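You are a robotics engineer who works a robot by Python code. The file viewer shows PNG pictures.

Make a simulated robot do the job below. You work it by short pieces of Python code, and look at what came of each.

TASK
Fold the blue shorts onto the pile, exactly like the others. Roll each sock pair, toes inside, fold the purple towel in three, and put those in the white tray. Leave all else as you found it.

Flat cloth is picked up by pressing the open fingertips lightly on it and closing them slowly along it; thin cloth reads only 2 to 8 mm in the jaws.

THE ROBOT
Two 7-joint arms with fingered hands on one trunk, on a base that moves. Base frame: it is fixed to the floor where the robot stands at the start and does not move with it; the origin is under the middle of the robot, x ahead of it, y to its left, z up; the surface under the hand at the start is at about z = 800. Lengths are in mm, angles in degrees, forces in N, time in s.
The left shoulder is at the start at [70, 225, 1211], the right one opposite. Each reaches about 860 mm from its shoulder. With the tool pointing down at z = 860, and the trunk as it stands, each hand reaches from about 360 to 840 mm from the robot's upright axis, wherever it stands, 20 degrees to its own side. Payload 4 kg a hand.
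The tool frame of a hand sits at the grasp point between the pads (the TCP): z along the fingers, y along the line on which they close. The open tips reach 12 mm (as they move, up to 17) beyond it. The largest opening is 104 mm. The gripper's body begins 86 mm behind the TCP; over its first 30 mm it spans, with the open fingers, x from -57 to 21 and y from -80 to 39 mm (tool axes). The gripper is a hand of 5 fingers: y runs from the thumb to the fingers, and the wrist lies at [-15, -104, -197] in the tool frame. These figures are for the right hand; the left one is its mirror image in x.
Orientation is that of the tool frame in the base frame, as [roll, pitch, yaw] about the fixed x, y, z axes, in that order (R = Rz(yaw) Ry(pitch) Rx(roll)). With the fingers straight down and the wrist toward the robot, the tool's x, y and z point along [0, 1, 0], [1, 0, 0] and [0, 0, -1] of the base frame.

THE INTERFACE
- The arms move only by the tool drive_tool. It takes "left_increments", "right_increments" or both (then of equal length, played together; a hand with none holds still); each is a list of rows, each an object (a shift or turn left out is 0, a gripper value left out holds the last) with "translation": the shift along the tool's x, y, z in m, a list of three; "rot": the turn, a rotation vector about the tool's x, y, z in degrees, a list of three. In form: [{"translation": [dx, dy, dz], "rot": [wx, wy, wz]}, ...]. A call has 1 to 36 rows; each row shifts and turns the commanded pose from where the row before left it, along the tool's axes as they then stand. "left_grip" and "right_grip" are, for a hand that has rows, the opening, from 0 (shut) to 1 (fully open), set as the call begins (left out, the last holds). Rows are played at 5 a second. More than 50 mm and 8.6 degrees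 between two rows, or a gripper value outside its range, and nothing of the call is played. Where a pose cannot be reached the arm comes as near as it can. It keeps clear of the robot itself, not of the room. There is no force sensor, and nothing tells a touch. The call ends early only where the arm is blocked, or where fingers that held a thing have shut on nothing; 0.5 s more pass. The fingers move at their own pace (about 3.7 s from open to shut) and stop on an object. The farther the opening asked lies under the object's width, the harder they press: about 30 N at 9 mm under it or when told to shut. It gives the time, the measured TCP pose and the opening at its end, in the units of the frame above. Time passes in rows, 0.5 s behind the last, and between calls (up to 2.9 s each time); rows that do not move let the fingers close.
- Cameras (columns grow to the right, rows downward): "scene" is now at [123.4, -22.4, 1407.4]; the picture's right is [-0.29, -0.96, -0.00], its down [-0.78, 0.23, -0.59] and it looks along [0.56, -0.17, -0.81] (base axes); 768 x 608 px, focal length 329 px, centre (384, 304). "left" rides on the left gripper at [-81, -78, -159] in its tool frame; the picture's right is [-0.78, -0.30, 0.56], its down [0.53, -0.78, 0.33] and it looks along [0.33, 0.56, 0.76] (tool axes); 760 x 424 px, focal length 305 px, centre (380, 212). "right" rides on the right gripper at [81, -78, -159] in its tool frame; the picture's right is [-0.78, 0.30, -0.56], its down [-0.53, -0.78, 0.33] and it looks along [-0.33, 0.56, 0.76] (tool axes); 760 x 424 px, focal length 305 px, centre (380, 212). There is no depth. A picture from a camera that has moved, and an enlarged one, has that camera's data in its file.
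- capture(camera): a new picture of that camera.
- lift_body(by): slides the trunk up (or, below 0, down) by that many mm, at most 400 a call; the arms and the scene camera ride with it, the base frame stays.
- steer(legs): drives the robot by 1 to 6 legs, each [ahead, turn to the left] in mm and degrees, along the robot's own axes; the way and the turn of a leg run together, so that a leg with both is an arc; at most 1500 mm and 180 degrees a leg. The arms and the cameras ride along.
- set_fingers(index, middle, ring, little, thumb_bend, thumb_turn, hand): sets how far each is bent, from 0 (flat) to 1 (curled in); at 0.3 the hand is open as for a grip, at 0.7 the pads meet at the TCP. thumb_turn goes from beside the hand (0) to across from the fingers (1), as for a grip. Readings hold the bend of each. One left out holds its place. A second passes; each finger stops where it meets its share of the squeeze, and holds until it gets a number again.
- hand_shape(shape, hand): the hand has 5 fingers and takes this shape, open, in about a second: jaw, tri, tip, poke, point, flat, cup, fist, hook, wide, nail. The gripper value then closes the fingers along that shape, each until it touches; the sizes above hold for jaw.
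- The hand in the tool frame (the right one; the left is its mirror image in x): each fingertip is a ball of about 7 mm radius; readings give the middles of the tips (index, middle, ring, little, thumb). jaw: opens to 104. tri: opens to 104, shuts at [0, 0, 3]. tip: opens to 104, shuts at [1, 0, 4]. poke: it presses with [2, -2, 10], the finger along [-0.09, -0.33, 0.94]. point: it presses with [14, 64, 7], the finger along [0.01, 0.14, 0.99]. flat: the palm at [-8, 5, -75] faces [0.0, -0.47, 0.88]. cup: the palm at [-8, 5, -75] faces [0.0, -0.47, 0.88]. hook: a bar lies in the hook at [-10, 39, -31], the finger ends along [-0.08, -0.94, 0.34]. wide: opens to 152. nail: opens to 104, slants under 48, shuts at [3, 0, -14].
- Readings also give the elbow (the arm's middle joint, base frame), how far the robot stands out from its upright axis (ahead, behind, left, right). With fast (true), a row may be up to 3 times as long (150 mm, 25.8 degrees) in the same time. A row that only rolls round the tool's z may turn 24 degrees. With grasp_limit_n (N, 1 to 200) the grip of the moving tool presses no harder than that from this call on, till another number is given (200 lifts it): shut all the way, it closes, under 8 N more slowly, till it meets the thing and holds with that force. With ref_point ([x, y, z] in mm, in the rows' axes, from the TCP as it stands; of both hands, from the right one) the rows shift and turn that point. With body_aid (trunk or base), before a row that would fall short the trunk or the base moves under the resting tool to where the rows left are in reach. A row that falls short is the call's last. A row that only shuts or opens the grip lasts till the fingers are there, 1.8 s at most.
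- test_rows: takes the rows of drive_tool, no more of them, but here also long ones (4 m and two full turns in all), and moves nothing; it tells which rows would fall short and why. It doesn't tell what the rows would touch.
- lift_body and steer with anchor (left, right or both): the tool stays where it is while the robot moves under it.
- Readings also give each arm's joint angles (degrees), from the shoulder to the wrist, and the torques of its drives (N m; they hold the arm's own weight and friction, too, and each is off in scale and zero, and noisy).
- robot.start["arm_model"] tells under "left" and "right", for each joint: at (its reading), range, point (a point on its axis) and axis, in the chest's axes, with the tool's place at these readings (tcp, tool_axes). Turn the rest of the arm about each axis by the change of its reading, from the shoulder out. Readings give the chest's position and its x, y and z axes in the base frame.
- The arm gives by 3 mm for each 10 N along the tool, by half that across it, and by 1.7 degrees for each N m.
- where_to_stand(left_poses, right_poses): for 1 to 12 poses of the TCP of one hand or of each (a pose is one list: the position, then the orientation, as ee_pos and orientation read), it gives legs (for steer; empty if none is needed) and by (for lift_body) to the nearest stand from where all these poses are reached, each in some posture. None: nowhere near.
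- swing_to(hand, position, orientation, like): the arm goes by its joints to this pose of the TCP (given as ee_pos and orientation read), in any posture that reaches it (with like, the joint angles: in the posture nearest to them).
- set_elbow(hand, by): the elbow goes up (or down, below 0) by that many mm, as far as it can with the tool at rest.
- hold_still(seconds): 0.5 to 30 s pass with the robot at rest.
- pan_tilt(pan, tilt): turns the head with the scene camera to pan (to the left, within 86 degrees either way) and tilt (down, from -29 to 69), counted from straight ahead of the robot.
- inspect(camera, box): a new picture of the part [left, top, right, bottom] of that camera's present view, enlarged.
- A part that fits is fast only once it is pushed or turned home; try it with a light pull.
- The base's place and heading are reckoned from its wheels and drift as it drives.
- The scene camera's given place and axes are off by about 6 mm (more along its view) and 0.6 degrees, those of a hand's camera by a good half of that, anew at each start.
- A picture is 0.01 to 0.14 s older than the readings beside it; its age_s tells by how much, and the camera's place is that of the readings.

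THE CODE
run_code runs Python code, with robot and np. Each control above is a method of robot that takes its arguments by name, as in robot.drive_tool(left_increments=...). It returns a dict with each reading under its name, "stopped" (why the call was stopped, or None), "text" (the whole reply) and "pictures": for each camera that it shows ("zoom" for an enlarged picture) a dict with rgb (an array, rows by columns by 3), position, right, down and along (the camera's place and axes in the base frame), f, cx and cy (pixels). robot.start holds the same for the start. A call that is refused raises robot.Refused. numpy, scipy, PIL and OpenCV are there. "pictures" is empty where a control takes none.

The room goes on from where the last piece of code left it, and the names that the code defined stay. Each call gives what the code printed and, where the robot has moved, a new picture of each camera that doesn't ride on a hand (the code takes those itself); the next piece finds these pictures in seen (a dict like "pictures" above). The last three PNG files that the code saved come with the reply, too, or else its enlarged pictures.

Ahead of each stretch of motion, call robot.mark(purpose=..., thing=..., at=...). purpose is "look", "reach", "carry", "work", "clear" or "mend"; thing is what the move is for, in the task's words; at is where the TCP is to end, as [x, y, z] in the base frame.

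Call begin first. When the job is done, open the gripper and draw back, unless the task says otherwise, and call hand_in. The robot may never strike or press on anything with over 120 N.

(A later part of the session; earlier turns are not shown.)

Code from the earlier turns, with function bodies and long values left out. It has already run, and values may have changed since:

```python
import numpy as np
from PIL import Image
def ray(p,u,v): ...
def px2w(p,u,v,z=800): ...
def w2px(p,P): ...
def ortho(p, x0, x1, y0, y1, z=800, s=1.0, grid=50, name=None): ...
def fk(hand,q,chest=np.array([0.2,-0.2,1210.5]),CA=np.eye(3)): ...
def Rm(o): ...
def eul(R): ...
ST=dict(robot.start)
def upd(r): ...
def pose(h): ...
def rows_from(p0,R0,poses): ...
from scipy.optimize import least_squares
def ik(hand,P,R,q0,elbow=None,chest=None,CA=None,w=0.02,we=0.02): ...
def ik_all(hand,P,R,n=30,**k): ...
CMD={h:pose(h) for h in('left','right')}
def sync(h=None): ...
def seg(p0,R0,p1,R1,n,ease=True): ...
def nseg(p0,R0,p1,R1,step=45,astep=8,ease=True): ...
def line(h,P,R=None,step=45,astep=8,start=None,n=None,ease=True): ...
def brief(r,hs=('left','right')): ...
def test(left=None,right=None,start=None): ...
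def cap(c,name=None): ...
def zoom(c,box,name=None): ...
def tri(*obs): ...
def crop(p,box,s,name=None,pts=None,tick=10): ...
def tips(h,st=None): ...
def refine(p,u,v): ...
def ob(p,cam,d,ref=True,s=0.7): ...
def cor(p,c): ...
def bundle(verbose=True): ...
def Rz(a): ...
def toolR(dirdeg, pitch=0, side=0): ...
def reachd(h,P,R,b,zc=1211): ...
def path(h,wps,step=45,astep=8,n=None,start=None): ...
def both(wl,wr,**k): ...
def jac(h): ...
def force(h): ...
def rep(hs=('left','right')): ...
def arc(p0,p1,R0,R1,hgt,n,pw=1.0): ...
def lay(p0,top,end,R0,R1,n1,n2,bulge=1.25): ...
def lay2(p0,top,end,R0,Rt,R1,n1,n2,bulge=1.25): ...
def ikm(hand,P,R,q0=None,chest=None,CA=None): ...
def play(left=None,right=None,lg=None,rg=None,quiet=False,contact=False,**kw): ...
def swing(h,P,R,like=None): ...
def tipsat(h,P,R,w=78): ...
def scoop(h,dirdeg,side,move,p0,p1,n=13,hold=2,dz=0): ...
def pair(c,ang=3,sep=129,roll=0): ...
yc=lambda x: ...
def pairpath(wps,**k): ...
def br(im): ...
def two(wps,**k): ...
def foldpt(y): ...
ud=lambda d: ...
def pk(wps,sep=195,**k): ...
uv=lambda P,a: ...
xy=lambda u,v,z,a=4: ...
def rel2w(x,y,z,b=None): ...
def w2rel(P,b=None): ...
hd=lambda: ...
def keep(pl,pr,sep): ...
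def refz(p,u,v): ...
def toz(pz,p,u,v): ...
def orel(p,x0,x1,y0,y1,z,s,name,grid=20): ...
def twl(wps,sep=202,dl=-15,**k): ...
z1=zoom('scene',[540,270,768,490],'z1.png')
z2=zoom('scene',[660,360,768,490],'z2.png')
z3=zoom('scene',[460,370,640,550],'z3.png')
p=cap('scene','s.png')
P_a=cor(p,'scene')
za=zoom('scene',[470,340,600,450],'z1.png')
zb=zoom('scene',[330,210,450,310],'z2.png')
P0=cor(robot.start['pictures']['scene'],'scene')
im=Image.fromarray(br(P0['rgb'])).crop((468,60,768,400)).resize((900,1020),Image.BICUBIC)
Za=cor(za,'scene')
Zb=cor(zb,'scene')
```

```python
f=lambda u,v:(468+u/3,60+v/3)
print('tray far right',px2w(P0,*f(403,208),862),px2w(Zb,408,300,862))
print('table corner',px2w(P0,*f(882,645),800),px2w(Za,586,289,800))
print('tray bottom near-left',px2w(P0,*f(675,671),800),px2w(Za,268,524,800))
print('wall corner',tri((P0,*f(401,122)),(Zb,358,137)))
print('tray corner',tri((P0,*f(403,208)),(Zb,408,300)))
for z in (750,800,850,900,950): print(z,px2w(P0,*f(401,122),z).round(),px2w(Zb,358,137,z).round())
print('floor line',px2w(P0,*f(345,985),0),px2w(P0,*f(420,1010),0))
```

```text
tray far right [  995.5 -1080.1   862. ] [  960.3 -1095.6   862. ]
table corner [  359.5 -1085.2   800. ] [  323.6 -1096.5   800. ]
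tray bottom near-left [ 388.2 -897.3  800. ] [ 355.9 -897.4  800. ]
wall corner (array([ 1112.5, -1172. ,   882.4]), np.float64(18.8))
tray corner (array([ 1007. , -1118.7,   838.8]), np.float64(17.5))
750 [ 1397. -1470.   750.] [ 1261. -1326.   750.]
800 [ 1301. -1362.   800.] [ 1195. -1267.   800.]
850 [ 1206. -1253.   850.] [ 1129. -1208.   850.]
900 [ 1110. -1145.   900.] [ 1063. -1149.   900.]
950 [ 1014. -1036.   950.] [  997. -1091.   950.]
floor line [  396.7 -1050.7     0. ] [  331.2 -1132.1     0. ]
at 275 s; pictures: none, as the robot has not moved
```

```python
def ikb(h,P,R,b,zc=1211,q0=None):
    q0=[30,35,-50,100,14,-54,30] if q0 is None else q0
    q,e,el,m=ikm(h,np.array(P,float),R,q0,chest=[b[0],b[1],zc],CA=Rz(b[2]))
    return q.round().astype(int).tolist(),float(e),el.round().astype(int).tolist(),m
B=(230,-570,-5)
for nm,c,t in (('g2',(930,-480),(890,-800)),('g1',(612,-480),(562,-800))):
    print(nm,'L',ikb('left',[*c,813],toolR(-69),B)); print(nm,'R',ikb('right',[*t,813],toolR(60),B))
for A in [(60,-570,-5),(60,-570,-20),(40,-560,-30)]:
    print(A)
    for nm,c,t in (('r2',(772,-480),(728,-800)),('r1',(440,-480),(395,-800))):
        print(' ',nm,'L',ikb('left',[*c,813],toolR(-69),A)); print(' ',nm,'R',ikb('right',[*t,813],toolR(60),A))
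    for nm,P,d in (('rtoe',(405,-780),60),('rheel',(490,-640),85),('rcuff',(440,-480),111),('gtoe',(572,-780),60),('gheel',(660,-640),85),('gcuff',(612,-480),111)):
        print(' ',nm,[ikb('left',[*P,830],toolR(d-180,p),A) for p in (-45,45)])
```

```text
g2 L ([56, 11, -28, 36, 62, -69, -64], 0.0, [602, -323, 1043], 34)
g2 R ([53, 15, -29, 41, 64, -71, -64], 0.0, [541, -897, 1033], 38)
g1 L ([28, 55, -60, 124, 53, -51, -4], 0.0, [446, -102, 1036], 20)
g1 R ([22, 70, -57, 125, 66, -40, -18], 0.0, [312, -1109, 1097], 19)
(60, -570, -5)
  r2 L ([60, 8, -25, 26, 60, -67, -69], 0.0, [445, -340, 1063], 24)
  r2 R ([55, 13, -28, 36, 63, -70, -67], 0.0, [380, -888, 1042], 34)
  r1 L ([28, 55, -60, 124, 53, -51, -4], 0.0, [276, -101, 1036], 20)
  r1 R ([22, 70, -57, 125, 66, -40, -18], 0.0, [143, -1108, 1095], 19)
  rtoe [([59, -23, -90, 66, 56, -95, -26], 7.0, [389, -521, 1059], 0), ([34, 5, -59, 69, 115, -64, -92], 0.0, [341, -356, 942], 28)]
  rheel [([72, -1, -98, 77, 73, -87, -9], 0.0, [459, -406, 1109], 22), ([11, 9, -18, 86, 92, -74, -83], 0.0, [234, -315, 894], 32)]
  rcuff [([72, 29, -99, 107, 72, -86, 18], 0.0, [444, -236, 1115], 29), ([11, 64, -61, 111, 9, 25, 30], 0.0, [215, -66, 1058], 33)]
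  gtoe [([69, -23, -90, 41, 65, -80, -50], 23.4, [412, -523, 1107], 0), ([59, -14, -67, 7, 137, -84, -116], 17.7, [414, -475, 1057], 5)]
  gheel [([73, -23, -90, 11, 74, -79, -54], 5.4, [418, -523, 1125], 0), ([50, 4, -36, 25, 118, -77, -108], 0.0, [414, -361, 1014], 23)]
  gcuff [([72, 17, -90, 66, 75, -86, -14], 0.0, [460, -299, 1112], 29), ([42, 50, -75, 80, 0, 36, 53], 0.0, [323, -124, 1046], 64)]
(60, -570, -20)
  r2 L ([42, 34, -25, 57, 70, -69, -55], 0.0, [452, -286, 1016], 46)
  r2 R ([70, -8, -61, 7, 94, -58, -80], 20.3, [361, -849, 1110], 5)
  r1 L ([18, 77, -61, 133, 39, -34, 17], 0.0, [347, -97, 1126], 11)
  r1 R ([30, 46, -55, 115, 67, -60, -29], 0.0, [92, -1063, 1008], 29)
  rtoe [([71, -8, -99, 78, 71, -88, -11], 0.0, [466, -550, 1102], 15), ([14, 7, -26, 84, 93, -76, -84], 0.0, [303, -385, 896], 30)]
  rheel [([73, 19, -98, 93, 73, -86, 2], 0.0, [518, -405, 1116], 29), ([37, 55, -79, 97, -3, 32, 48], 0.0, [411, -183, 1049], 47)]
  rcuff [([66, 49, -95, 120, 68, -86, 25], 0.0, [482, -233, 1115], 24), ([-36, 68, -21, 115, 22, 30, 13], 0.0, [250, -76, 1097], 29)]
  gtoe [([71, -9, -89, 47, 68, -86, -42], 0.0, [465, -552, 1104], 14), ([45, 6, -33, 35, 110, -84, -104], 0.0, [441, -446, 991], 29)]
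  gheel [([71, 11, -86, 52, 71, -86, -32], 0.0, [510, -448, 1107], 29), ([29, 12, 2, 55, 92, -84, -94], 0.0, [391, -374, 939], 31)]
  gcuff [([68, 42, -86, 84, 74, -86, -5], 0.0, [500, -273, 1115], 29), ([15, 67, -53, 90, 13, 36, 40], 0.0, [350, -119, 1076], 54)]
(40, -560, -30)
  r2 L ([33, 44, -17, 61, 74, -67, -54], 0.0, [454, -280, 1019], 48)
  r2 R ([71, -18, -74, 7, 104, -51, -81], 55.9, [301, -833, 1113], 5)
  r1 L ([13, 88, -64, 134, 22, -25, 40], 0.0, [391, -122, 1186], 10)
  r1 R ([35, 30, -55, 102, 68, -69, -39], 0.0, [68, -1010, 978], 42)
  rtoe [([73, 3, -99, 83, 73, -86, -7], 0.0, [486, -558, 1112], 26), ([9, 11, -16, 88, 94, -76, -84], 0.0, [302, -386, 893], 34)]
  rheel [([71, 31, -95, 98, 72, -86, 4], 0.0, [530, -406, 1116], 29), ([24, 63, -67, 100, 4, 32, 42], 0.0, [421, -189, 1064], 44)]
  rcuff [([57, 61, -86, 123, 66, -86, 25], 0.0, [482, -234, 1115], 21), ([-7, 85, -67, 115, 60, 52, -17], 0.0, [378, -117, 1163], 29)]
  gtoe [([71, 5, -89, 56, 70, -86, -37], 0.0, [490, -546, 1106], 28), ([38, 14, -19, 44, 105, -86, -100], 0.0, [435, -445, 970], 29)]
  gheel [([70, 25, -84, 60, 72, -86, -29], 0.0, [525, -439, 1109], 29), ([45, 50, -73, 60, -5, 56, 59], 0.0, [476, -274, 1055], 58)]
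  gcuff [([62, 54, -79, 88, 73, -86, -4], 0.0, [502, -272, 1115], 29), ([-4, 75, -41, 91, 30, 41, 28], 0.0, [378, -131, 1111], 53)]
at 275 s; pictures: none, as the robot has not moved
```

```python
Z1=cor(z1,'scene');Z2=cor(z2,'scene');Z3=cor(z3,'scene')
SK={'g2':dict(c=[px2w(Z1,221,48,806),px2w(Z1,224,116,803)],t=[px2w(Z2,667,190,804),px2w(Z2,594,218,804),px2w(Z2,610,180,804)]),
    'r2':dict(c=[px2w(Z1,151,182,806),px2w(Z1,156,261,803)],t=[px2w(Z2,639,520,804),px2w(Z2,559,560,804),px2w(Z2,578,508,804)]),
    'g1':dict(c=[px2w(Z3,280,65,806),px2w(Z3,276,186,803)]),'r1':dict(c=[px2w(Z3,153,313,806),px2w(Z3,144,469,803)])}
for k,v in SK.items(): print(k,{a:np.round(b)[:,:2].tolist() for a,b in v.items()})
def simlegs(b,legs):
    x,y,h=b
    for L,T in legs:
        for i in range(200):
            hh=np.radians(h+T/400); x+=L/200*np.cos(hh); y+=L/200*np.sin(hh); h+=T/200
    return np.array([x,y,h])
def solve2(tgt,t1):
    b=ST['robot x, y, heading']; dT=tgt[2]-b[2]
    s=least_squares(lambda v:(simlegs(b,[[v[0],t1*dT],[v[1],(1-t1)*dT]])-tgt)[:2],[-100,100])
    return [[round(s.x[0],1),round(t1*dT,1)],[round(s.x[1],1),round((1-t1)*dT,1)]]
for t1 in (0.3,0.5,0.7): print(solve2((245,-520,-12),t1))
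```

```text
g2 {'c': [[966.0, -447.0], [896.0, -474.0]], 't': [[890.0, -835.0], [857.0, -810.0], [881.0, -814.0]]}
r2 {'c': [[793.0, -445.0], [729.0, -474.0]], 't': [[731.0, -836.0], [697.0, -813.0], [722.0, -817.0]]}
g1 {'c': [[639.0, -448.0], [571.0, -475.0]]}
r1 {'c': [[467.0, -446.0], [400.0, -476.0]]}
[[np.float64(-207.3), -15.4], [np.float64(241.5), -36.0]]
[[np.float64(-196.9), -25.7], [np.float64(237.1), -25.7]]
[[np.float64(-185.3), -36.0], [np.float64(231.4), -15.4]]
at 275 s; pictures: none, as the robot has not moved
```

```python
robot.mark(purpose='reach',thing='far green sock',at=[890,-800,900])
r=upd(robot.steer(legs=[[-88,0],[0,-51.4],[131,0]])); print(r['stopped'],ST['robot x, y, heading'])
r=upd(robot.pan_tilt(pan=-6,tilt=56)); sync(); rep()
p=cap('scene'); P_b=cor(p,'scene')
ortho(P_b,300,1100,-1150,-250,804,1.1,50,'o2.png')
```

```text
None [241.9, -515.4, -11.3]
left z [786.2, -491.3, 898.9] d [0. 0. 0.] F [ 7.3 -9.7 -0.4] w 52.0 tips [[-5.9, 33.3, 4.0], [10.5, 32.8, 3.6], [-0.1, -33.4, 3.5]]
right z [727.1, -748.2, 904.0] d [0. 0. 0.] F [-3.9 -0.6  2.8] w 51.8 tips [[5.8, 33.0, 4.2], [-11.8, 32.8, 3.7], [-0.2, -33.9, 2.7]]
at 282 s; pictures: scene, o2.png
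```

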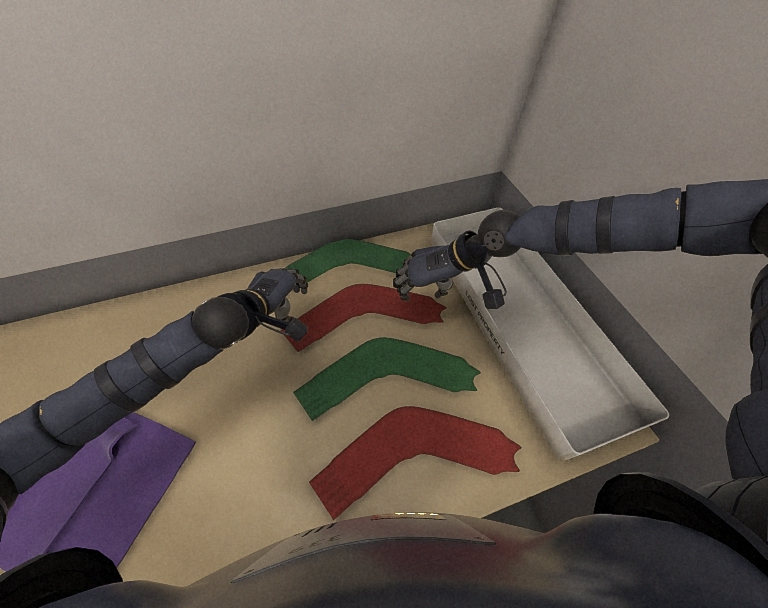

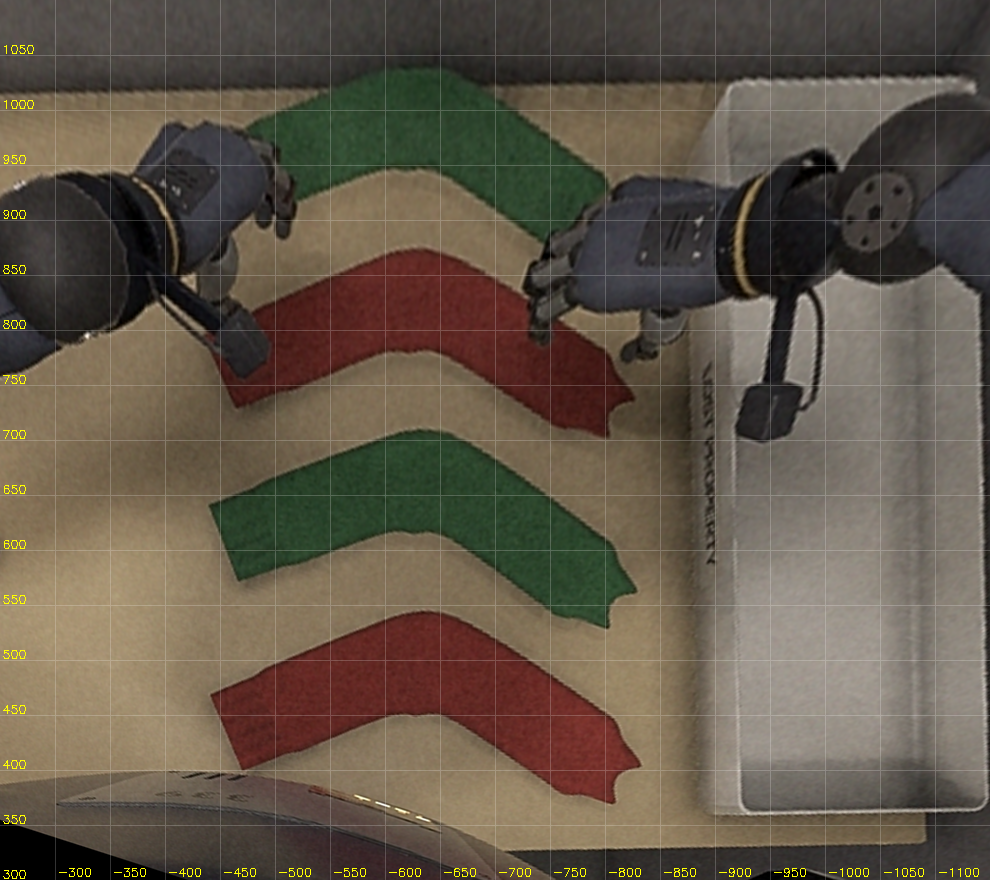

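```python
pr=cap('right','r.png'); pl=cap('left','l.png')
zt=zoom('scene',[420,340,540,490],'z1.png')
print(P_b['position'])
```

```text
[ 362.8 -546.  1467.2]
at 282 s; pictures: r.png, l.png, z1.png
```

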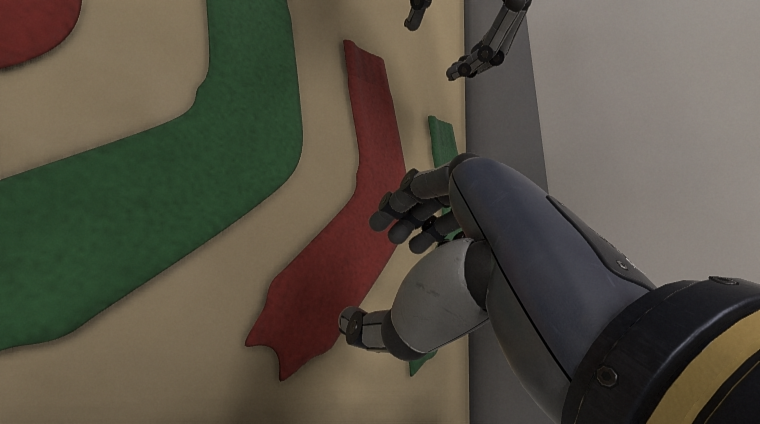

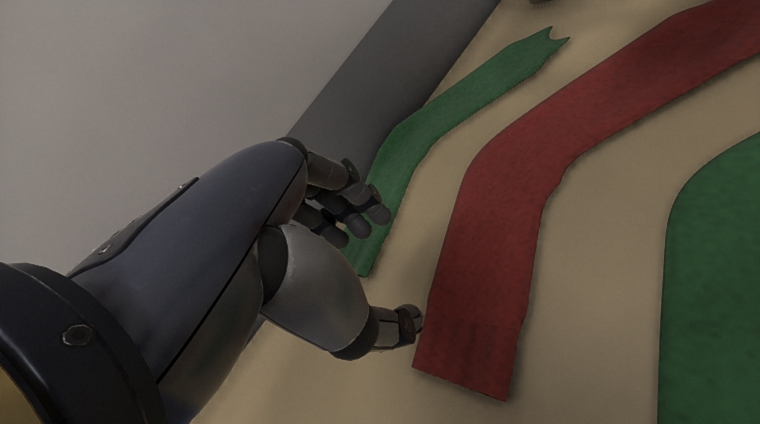

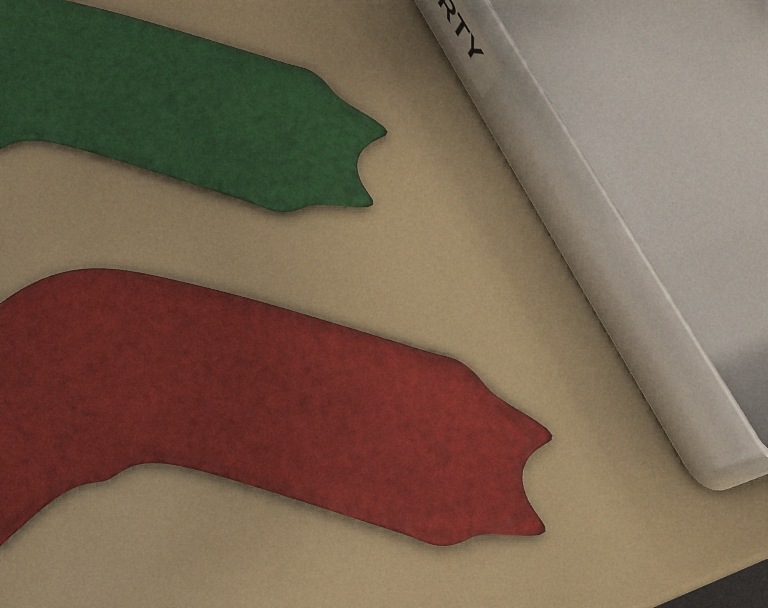

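```python
robot.mark(purpose='reach',thing='far green sock',at=[897,-787,812])
r=upd(robot.lift_body(by=-45)); sync()
gl=np.array([935,-452.5,0])+16.5*ud(-69); gr=np.array([887,-803,0])+20*ud(58)
print(gl,gr)
RL=toolR(-69,3);RR=toolR(58,3)
pl,pr=both([(gl+[-20,0,865],RL),(gl+[0,0,840],RL)],[(gr+[-20,0,865],RR),(gr+[0,0,840],RR)])
r=test(pl,pr)
if 'every row' in r['text']:
    play(pl,pr,lg=42/104,rg=50/104)
    a=cor(cap('left','l.png'),'left');b=cor(cap('right','r.png'),'right')
    ia=ortho(a,860,1020,-560,-400,806,3,20);ib=ortho(b,820,980,-860,-700,806,3,20)
    Image.fromarray(br(np.hstack([ia,ib]))).save('o1.png')
```

```text
[ 940.9 -467.9    0. ] [ 897.6 -786.     0. ]
every row is in reach
left fingertips at the last pose, as now bent (base frame): [[947.0, -501.0, 836.0], [963.0, -495.0, 836.0], [979.0, -490.0, 840.0], [993.0, -486.0, 852.0], [928.0, -437.0, 834.0]]
right fingertips at the last pose, as now bent (base frame): [[910.0, -755.0, 837.0], [924.0, -764.0, 837.0], [938.0, -773.0, 841.0], [952.0, -780.0, 853.0], [879.0, -815.0, 835.0]]
t 284.8 stopped None chest [243.9, -512.3, 1220.2] base [241.9, -515.4, -11.3]
  left [941.1, -468.3, 838.5] [177.1, 0.4, 21.1] w 42.2 q [60.7, 29.1, -65.0, 52.3, 94.3, -52.9, -50.3] elbow [643.0, -215.0, 1082.0] cmd-meas [-0.2  0.4  1.5]
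  right [897.9, -785.1, 839.7] [176.9, 0.0, 148.1] w 50.5 q [74.3, 17.2, -97.3, 30.5, 133.8, -53.6, -75.6] elbow [555.0, -884.0, 1131.0] cmd-meas [-0.3 -0.9  0.3]
at 285 s; pictures: scene, l.png, r.png, o1.png
```

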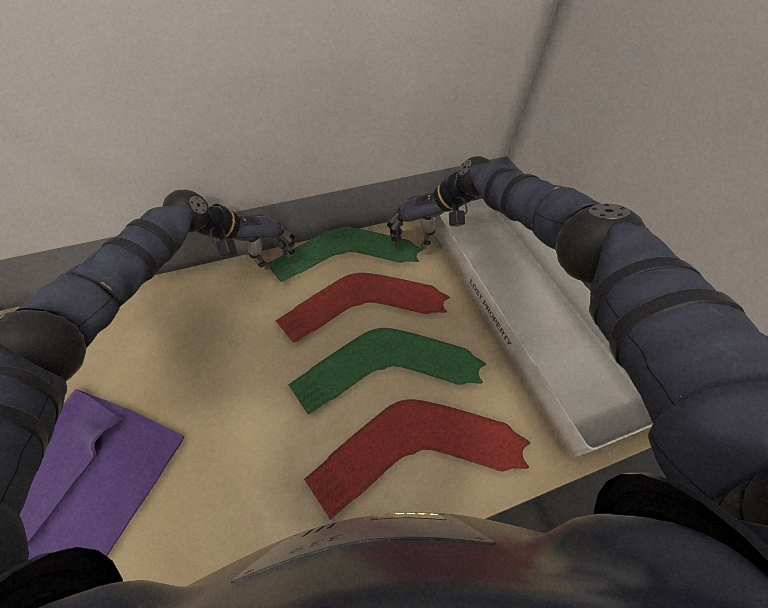

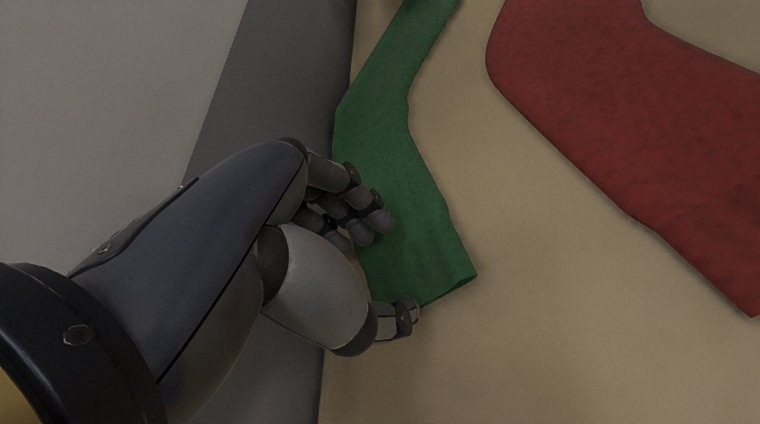

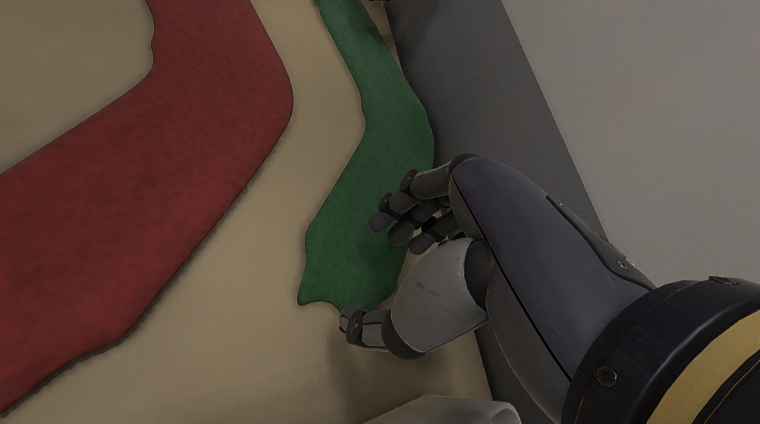

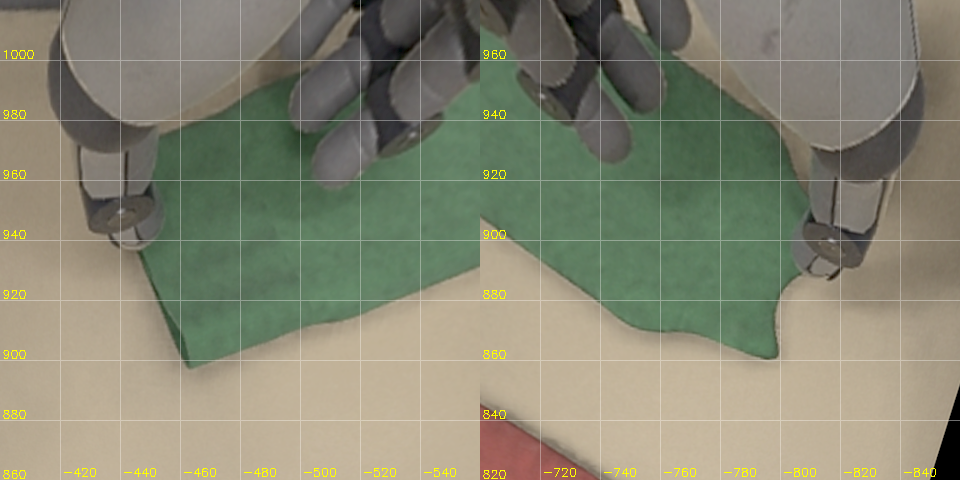

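```python
gl2=gl-4*ud(-69); gr2=gr+[-2.5,0,0]
pl,pr=both([(gl2+[0,0,813],RL)],[(gr2+[0,0,812],RR)],step=14)
play(pl,pr,contact=True,quiet=True); rep()
a=cap('left');b=cap('right')
Image.fromarray(br(np.vstack([a['rgb'],b['rgb']]))).save('o1.png')
```

```text
left z [938.8, -464.4, 813.5] d [-0.7 -0.2  0.5] F [-5.2 -1.7  3.5] w 42.5 tips [[-5.3, 28.5, 3.6], [10.7, 28.0, 4.7], [1.1, -29.5, 3.4]]
right z [894.6, -785.8, 813.3] d [-0.5  0.2  1.3] F [ 1.5  2.4 -3.6] w 50.5 tips [[6.4, 31.9, 4.2], [-10.6, 31.3, 4.1], [0.1, -32.1, 2.7]]
at 286 s; pictures: scene, o1.png
```

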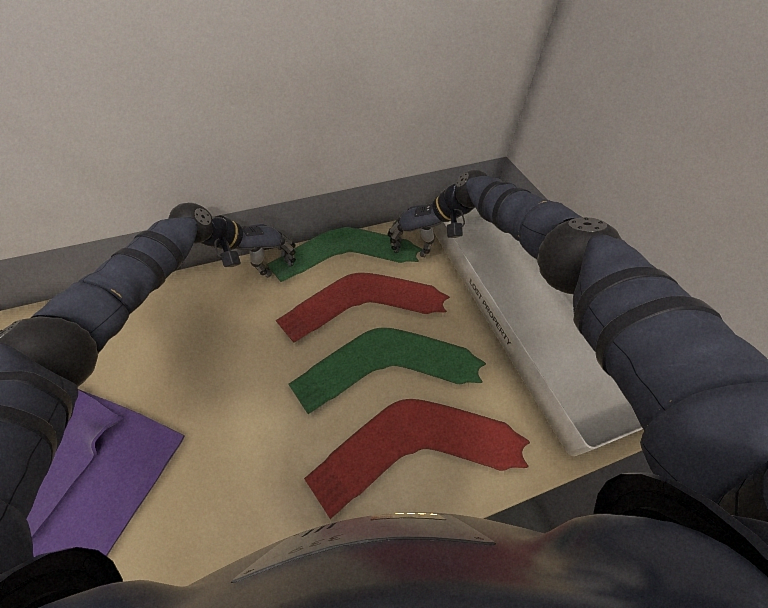

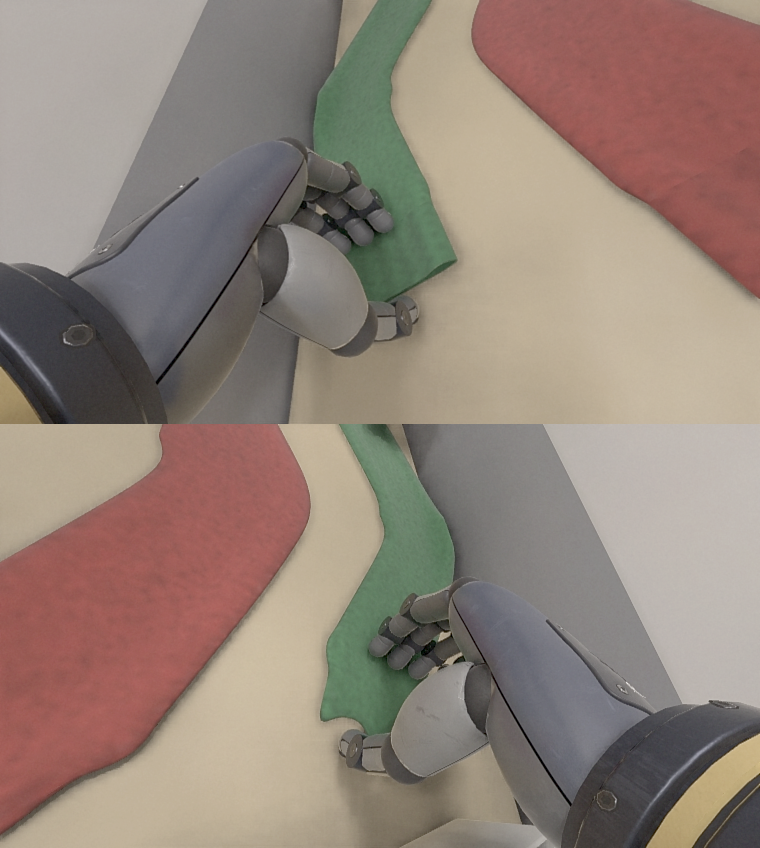

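```python
for h,dz in(('left',-2),('right',-1)): pass
sl=scoop('left',-69,0,18,3,3,n=8,hold=3); sr=scoop('right',58,0,22,3,3,n=9,hold=2)
sl=[(P+[0,0,-1.5],R) for P,R in sl]; sr=[(P+[0,0,-0.7],R) for P,R in sr]
play(sl,sr,lg=0,rg=0,contact=True,quiet=True); rep()
def hands(name='o1.png',hs=('left','right'),box=(250,130,520,380)):
    ims=[]
    for h in hs:
        z=robot.inspect(camera=h,box=list(box))['pictures']['zoom']; ims.append(br(z['rgb']))
    Image.fromarray(np.hstack(ims)).save(name)
hands()
```

```text
left z [945.7, -481.4, 813.5] d [-0.2 -0.4  2. ] F [-4.8 -1.6  4.3] w 0.0 tips [[-6.0, 4.1, 4.8], [12.2, 0.0, 3.7], [-0.2, -8.7, 3.4]]
right z [905.8, -767.2, 813.0] d [-1.   0.2  1.7] F [ 2.1  2.3 -5. ] w 0.0 tips [[4.8, -0.6, 3.1], [-10.7, -0.7, 4.2], [-1.4, -4.4, 3.8]]
at 289 s; pictures: scene, o1.png
```

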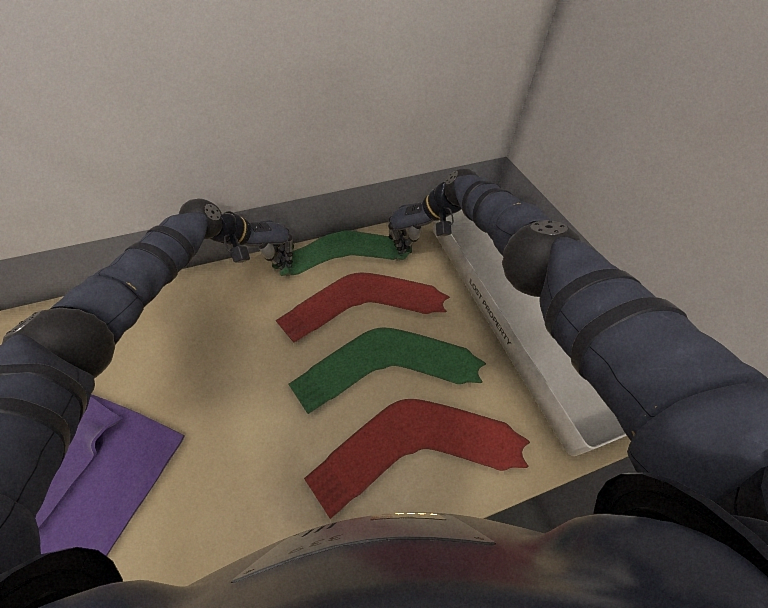

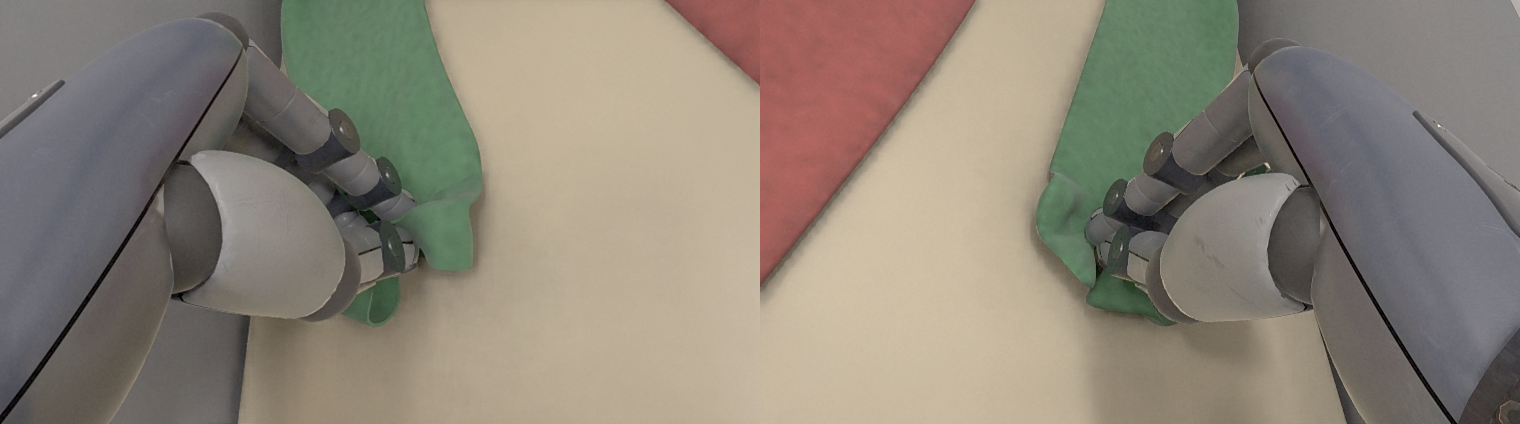

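```python
GL=CMD['left'][0].copy();GR=CMD['right'][0].copy(); GL[2]=0;GR[2]=0
robot.mark(purpose='carry',thing='far green sock onto the other green sock',at=[575,-770,822])
pl,pr=both([(GL+[-5,0,850],RL),(GL+[-25,-2,925],RL)],[(GR+[-5,0,850],RR),(GR+[-25,2,925],RR)],step=25)
r=test(pl,pr)
if 'every row' in r['text']:
    play(pl,pr); rep()
    zoom('scene',[230,150,480,340],'z1.png'); hands(box=(150,0,610,424))
```

```text
every row is in reach
left fingertips at the last pose, as now bent (base frame): [[917.0, -489.0, 919.0], [932.0, -479.0, 920.0], [945.0, -472.0, 924.0], [961.0, -469.0, 936.0], [917.0, -475.0, 919.0]]
right fingertips at the last pose, as now bent (base frame): [[876.0, -763.0, 922.0], [889.0, -772.0, 921.0], [905.0, -781.0, 925.0], [919.0, -787.0, 937.0], [881.0, -770.0, 923.0]]
t 290.6 stopped None chest [243.4, -512.5, 1219.7] base [241.9, -515.4, -11.3]
  left [920.8, -482.7, 924.1] [177.1, 0.2, 21.2] w 0.0 q [66.5, 35.2, -66.4, 68.4, 90.4, -57.2, -34.6] elbow [645.0, -184.0, 1115.0] cmd-meas [ 0.1 -0.3  0.9]
  right [881.6, -765.9, 924.9] [177.1, 0.2, 148.0] w 0.0 q [85.7, 26.8, -103.2, 54.3, 130.3, -49.0, -59.0] elbow [539.0, -934.0, 1193.0] cmd-meas [0.2 0.5 0.1]
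left z [920.8, -482.7, 924.1] d [-0.1  0.3 -0.9] F [-5.8 -1.9 -0.9] w 0.0 tips [[-6.0, 4.1, 4.8], [12.2, 0.0, 3.7], [-0.2, -8.7, 3.4]]
right z [881.6, -765.9, 924.9] d [-0.2 -0.5 -0.1] F [-3.2  1.3 -4.3] w 0.0 tips [[6.3, 5.0, 5.3], [-12.5, 3.5, 3.6], [-2.5, -2.9, 0.6]]
at 291 s; pictures: scene, z1.png, o1.png
```

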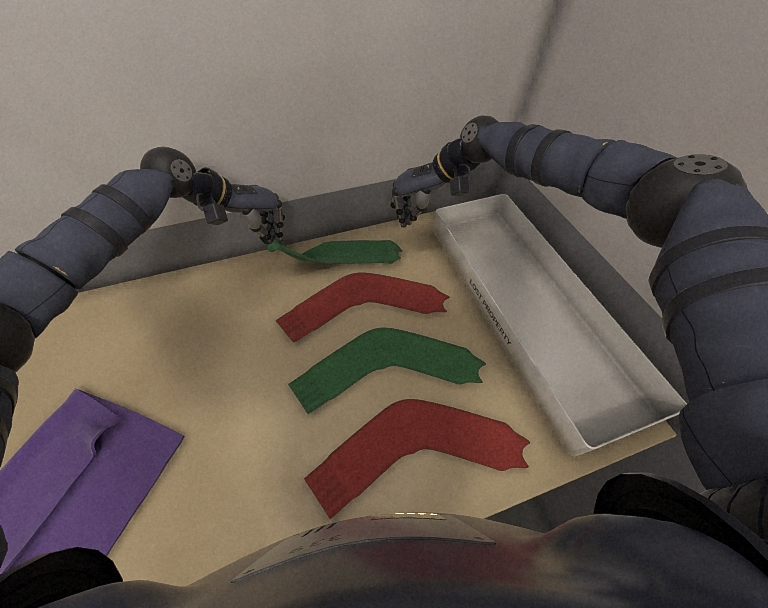

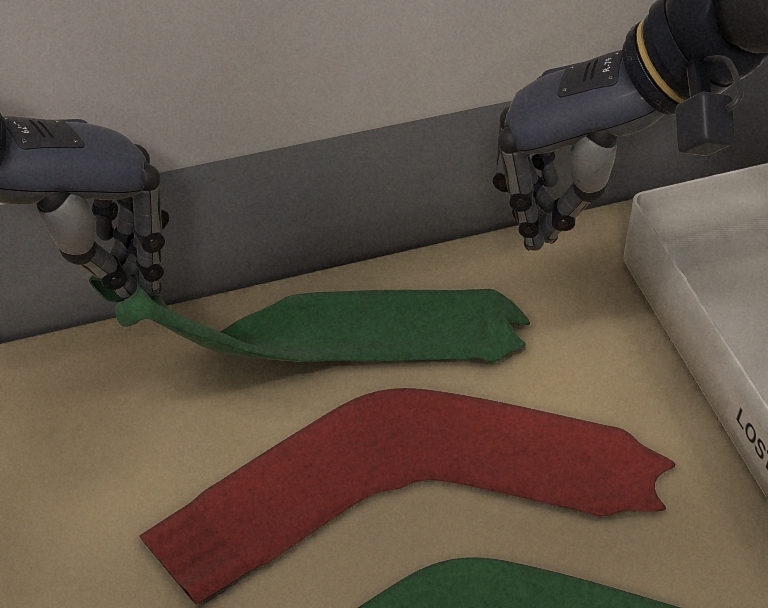

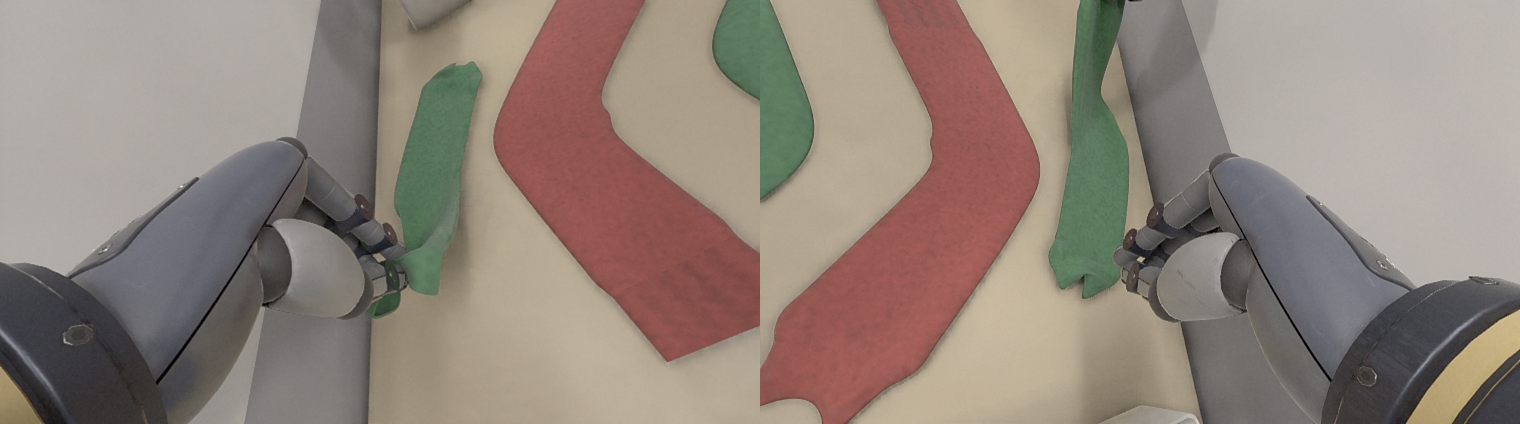

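```python
b=cor(zoom('right',[260,160,400,290],'z1.png'),'right')
s_=cor(zoom('scene',[340,215,430,285],'z2.png'),'scene')
ib=ortho(b,830,1010,-820,-640,806,3,20); is_=ortho(s_,830,1010,-820,-640,806,3,20)
Image.fromarray(br(np.hstack([ib,is_]))).save('o1.png')
```

```text
at 291 s; pictures: z1.png, z2.png, o1.png
```

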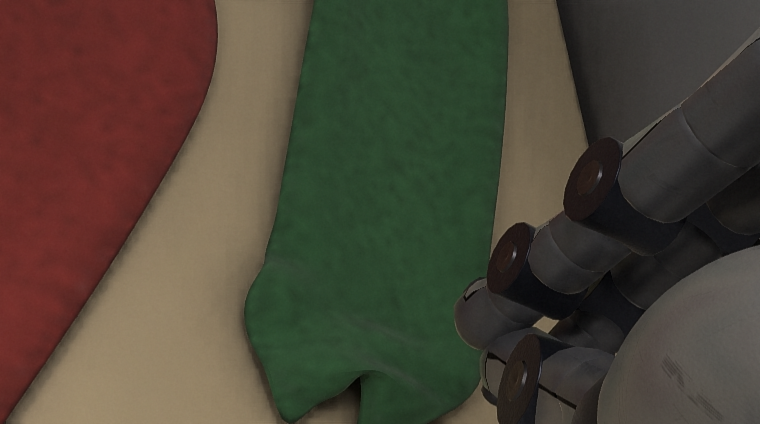

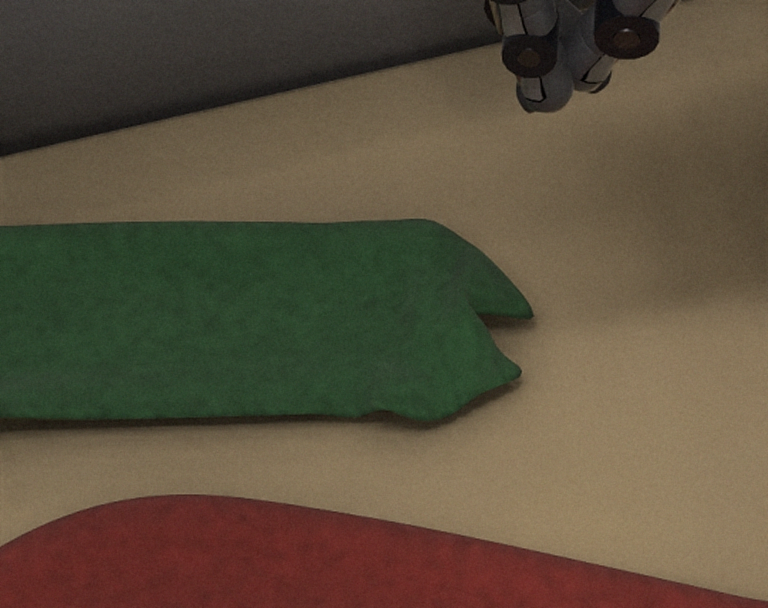

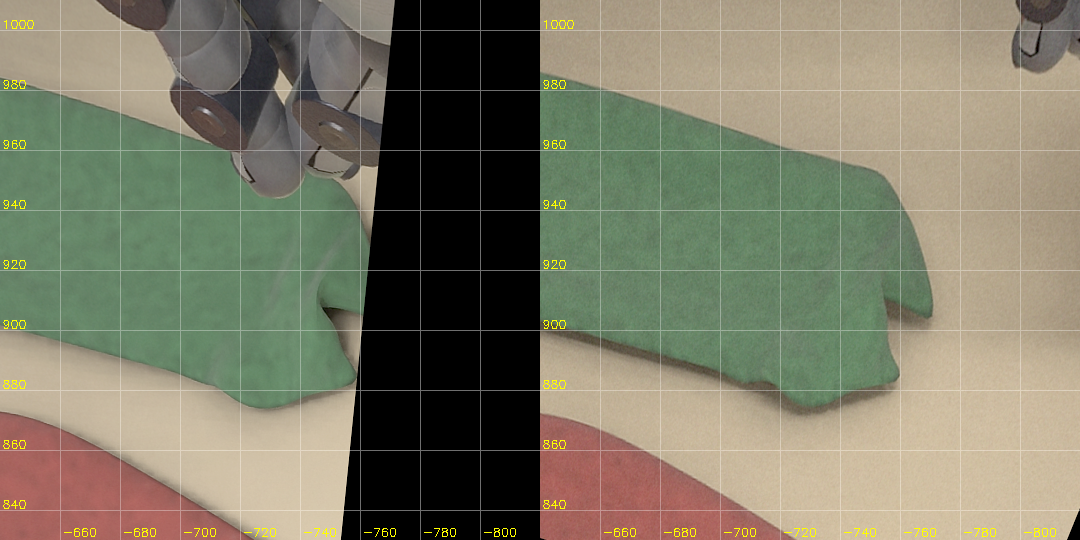

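```python
robot.mark(purpose='mend',thing='toe of the far green sock',at=[918,-725,811])
g=np.array([908,-763,0])+38.3*ud(75); R4=toolR(75,4)
pr=path('right',[(g+[0,0,850],R4),(g+[0,0,825],R4)],step=25)
pr+=line('right',g+[0,0,811],R4,start=pr[-1],n=2)
r=test(None,pr)
if 'every row' in r['text']:
    play(None,pr,rg=62/104,contact=True,quiet=True); rep(('right',))
    hands('o1.png',('right',))
```

```text
right hand would fall short: row 4, 5, 6, 7, 9 (row 4: the arm is stretched; short by 4.0 mm and 1.0 degrees; the last pose is in reach with the trunk moved by -200.0 mm; with body_aid the robot looks for a place from which the rows are in reach)
right fingertips at the last pose, as now bent (base frame): [[912.0, -720.0, 806.0], [930.0, -726.0, 807.0], [945.0, -730.0, 811.0], [959.0, -733.0, 823.0], [919.0, -730.0, 810.0]]
at 291 s; pictures: scene
```

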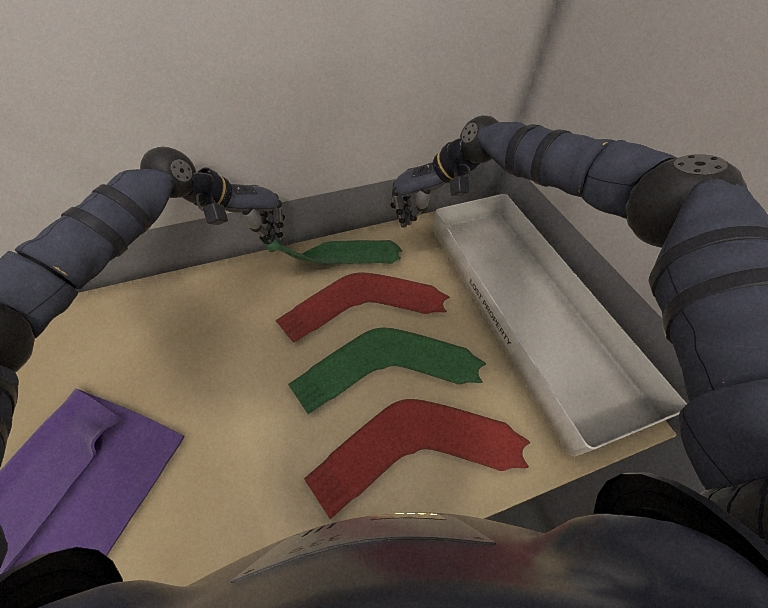

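```python
g=np.array([905,-762,0])+38.3*ud(67); R4=toolR(67,4,-4)
pr=path('right',[(g+[0,0,850],R4),(g+[0,0,825],R4)],step=25)
pr+=line('right',g+[0,0,811],R4,start=pr[-1],n=2)
r=test(None,pr+[(g+26*ud(67)+[0,0,811],toolR(67,18,-4))])
if 'every row' in r['text']:
    play(None,pr,rg=62/104,contact=True,quiet=True); rep(('right',))
    hands('o1.png',('right',))
```

```text
right hand would fall short: row 7, 8, 9, 10 (row 7: joint 4 at its end (1 is at the shoulder); short by 12.0 mm and 0.0 degrees; the last pose is in reach with the trunk moved by -50.0 mm; with body_aid the robot looks for a place from which the rows are in reach)
right fingertips at the last pose, as now bent (base frame): [[926.0, -696.0, 807.0], [942.0, -705.0, 809.0], [957.0, -711.0, 814.0], [968.0, -719.0, 826.0], [931.0, -706.0, 809.0]]
at 291 s; pictures: scene
```

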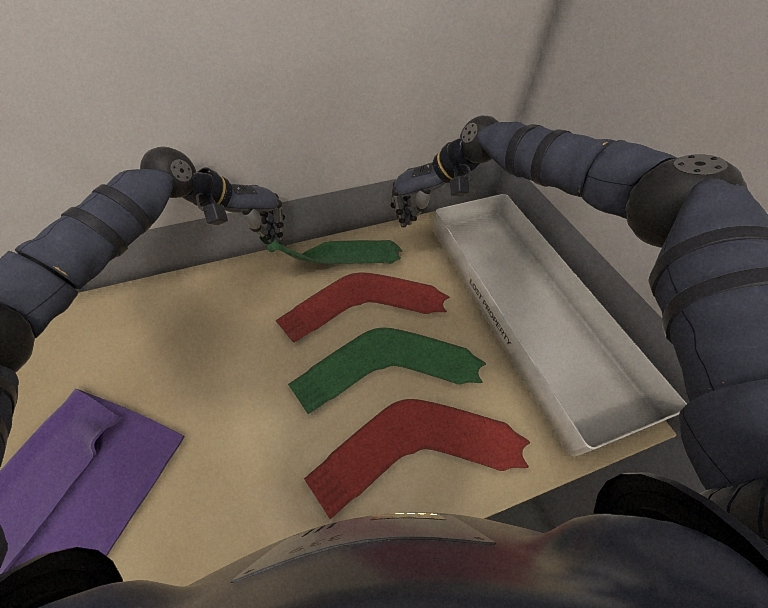

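```python
r=upd(robot.lift_body(by=-55,anchor='left')); sync(); print(ST['chest position'])
g=np.array([905,-762,0])+38.3*ud(67); R4=toolR(67,4,-4)
pr=path('right',[(g+[0,0,840],R4),(g+[0,0,825],R4)],step=20)
pr+=line('right',g+[0,0,811],R4,start=pr[-1],n=2)
r=test(None,pr+[(g+26*ud(67)+[0,0,811],toolR(67,18,-4))])
if 'every row' in r['text']:
    play(None,pr,rg=62/104,contact=True,quiet=True); rep(('right',))
    hands('o1.png',('right',))
```

```text
[243.3, -512.3, 1164.0]
every row is in reach
right fingertips at the last pose, as now bent (base frame): [[925.0, -696.0, 807.0], [943.0, -704.0, 808.0], [957.0, -711.0, 813.0], [968.0, -719.0, 826.0], [930.0, -707.0, 808.0]]
right z [919.9, -726.5, 814.2] d [-0.1  0.2  3.2] F [-0.6  1.4 -0.1] w 60.5 tips [[5.8, 37.3, 4.0], [-10.9, 37.6, 3.9], [-0.1, -38.7, 1.5]]
at 294 s; pictures: scene, o1.png
```

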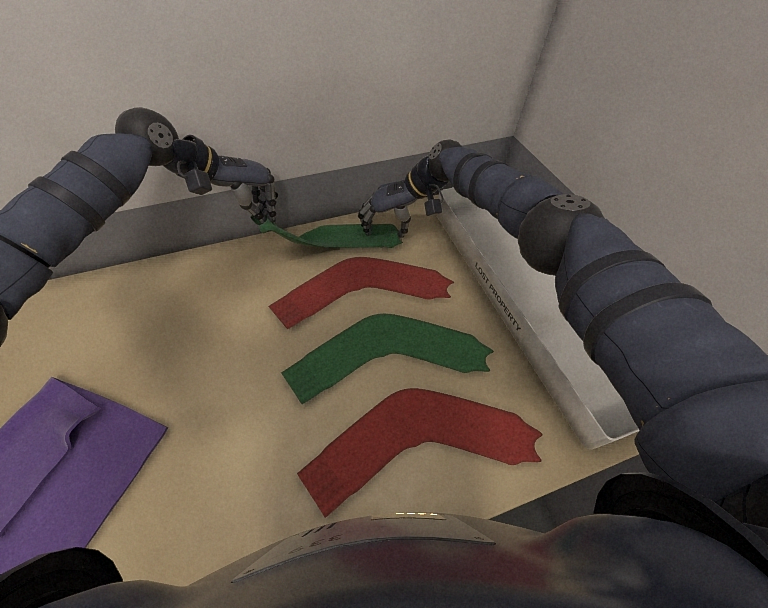

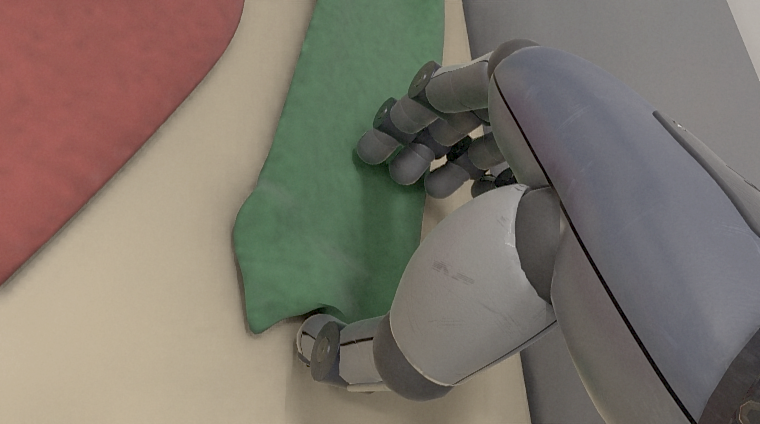

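```python
sr=scoop('right',67,-4,26,4,15,n=11,hold=2)
play(None,sr,rg=0,contact=True,quiet=True); rep(('right',))
hands('o1.png',('right',)); zoom('scene',[320,180,440,270],'z1.png')
```

```text
right z [931.1, -704.3, 815.6] d [ 1.  -1.5  4.6] F [ 1.4 -0.9  1.5] w 0.0 tips [[7.4, 2.8, 4.1], [-10.3, 2.7, 6.0], [-1.0, -10.7, 3.3]]
at 298 s; pictures: scene, o1.png, z1.png
```

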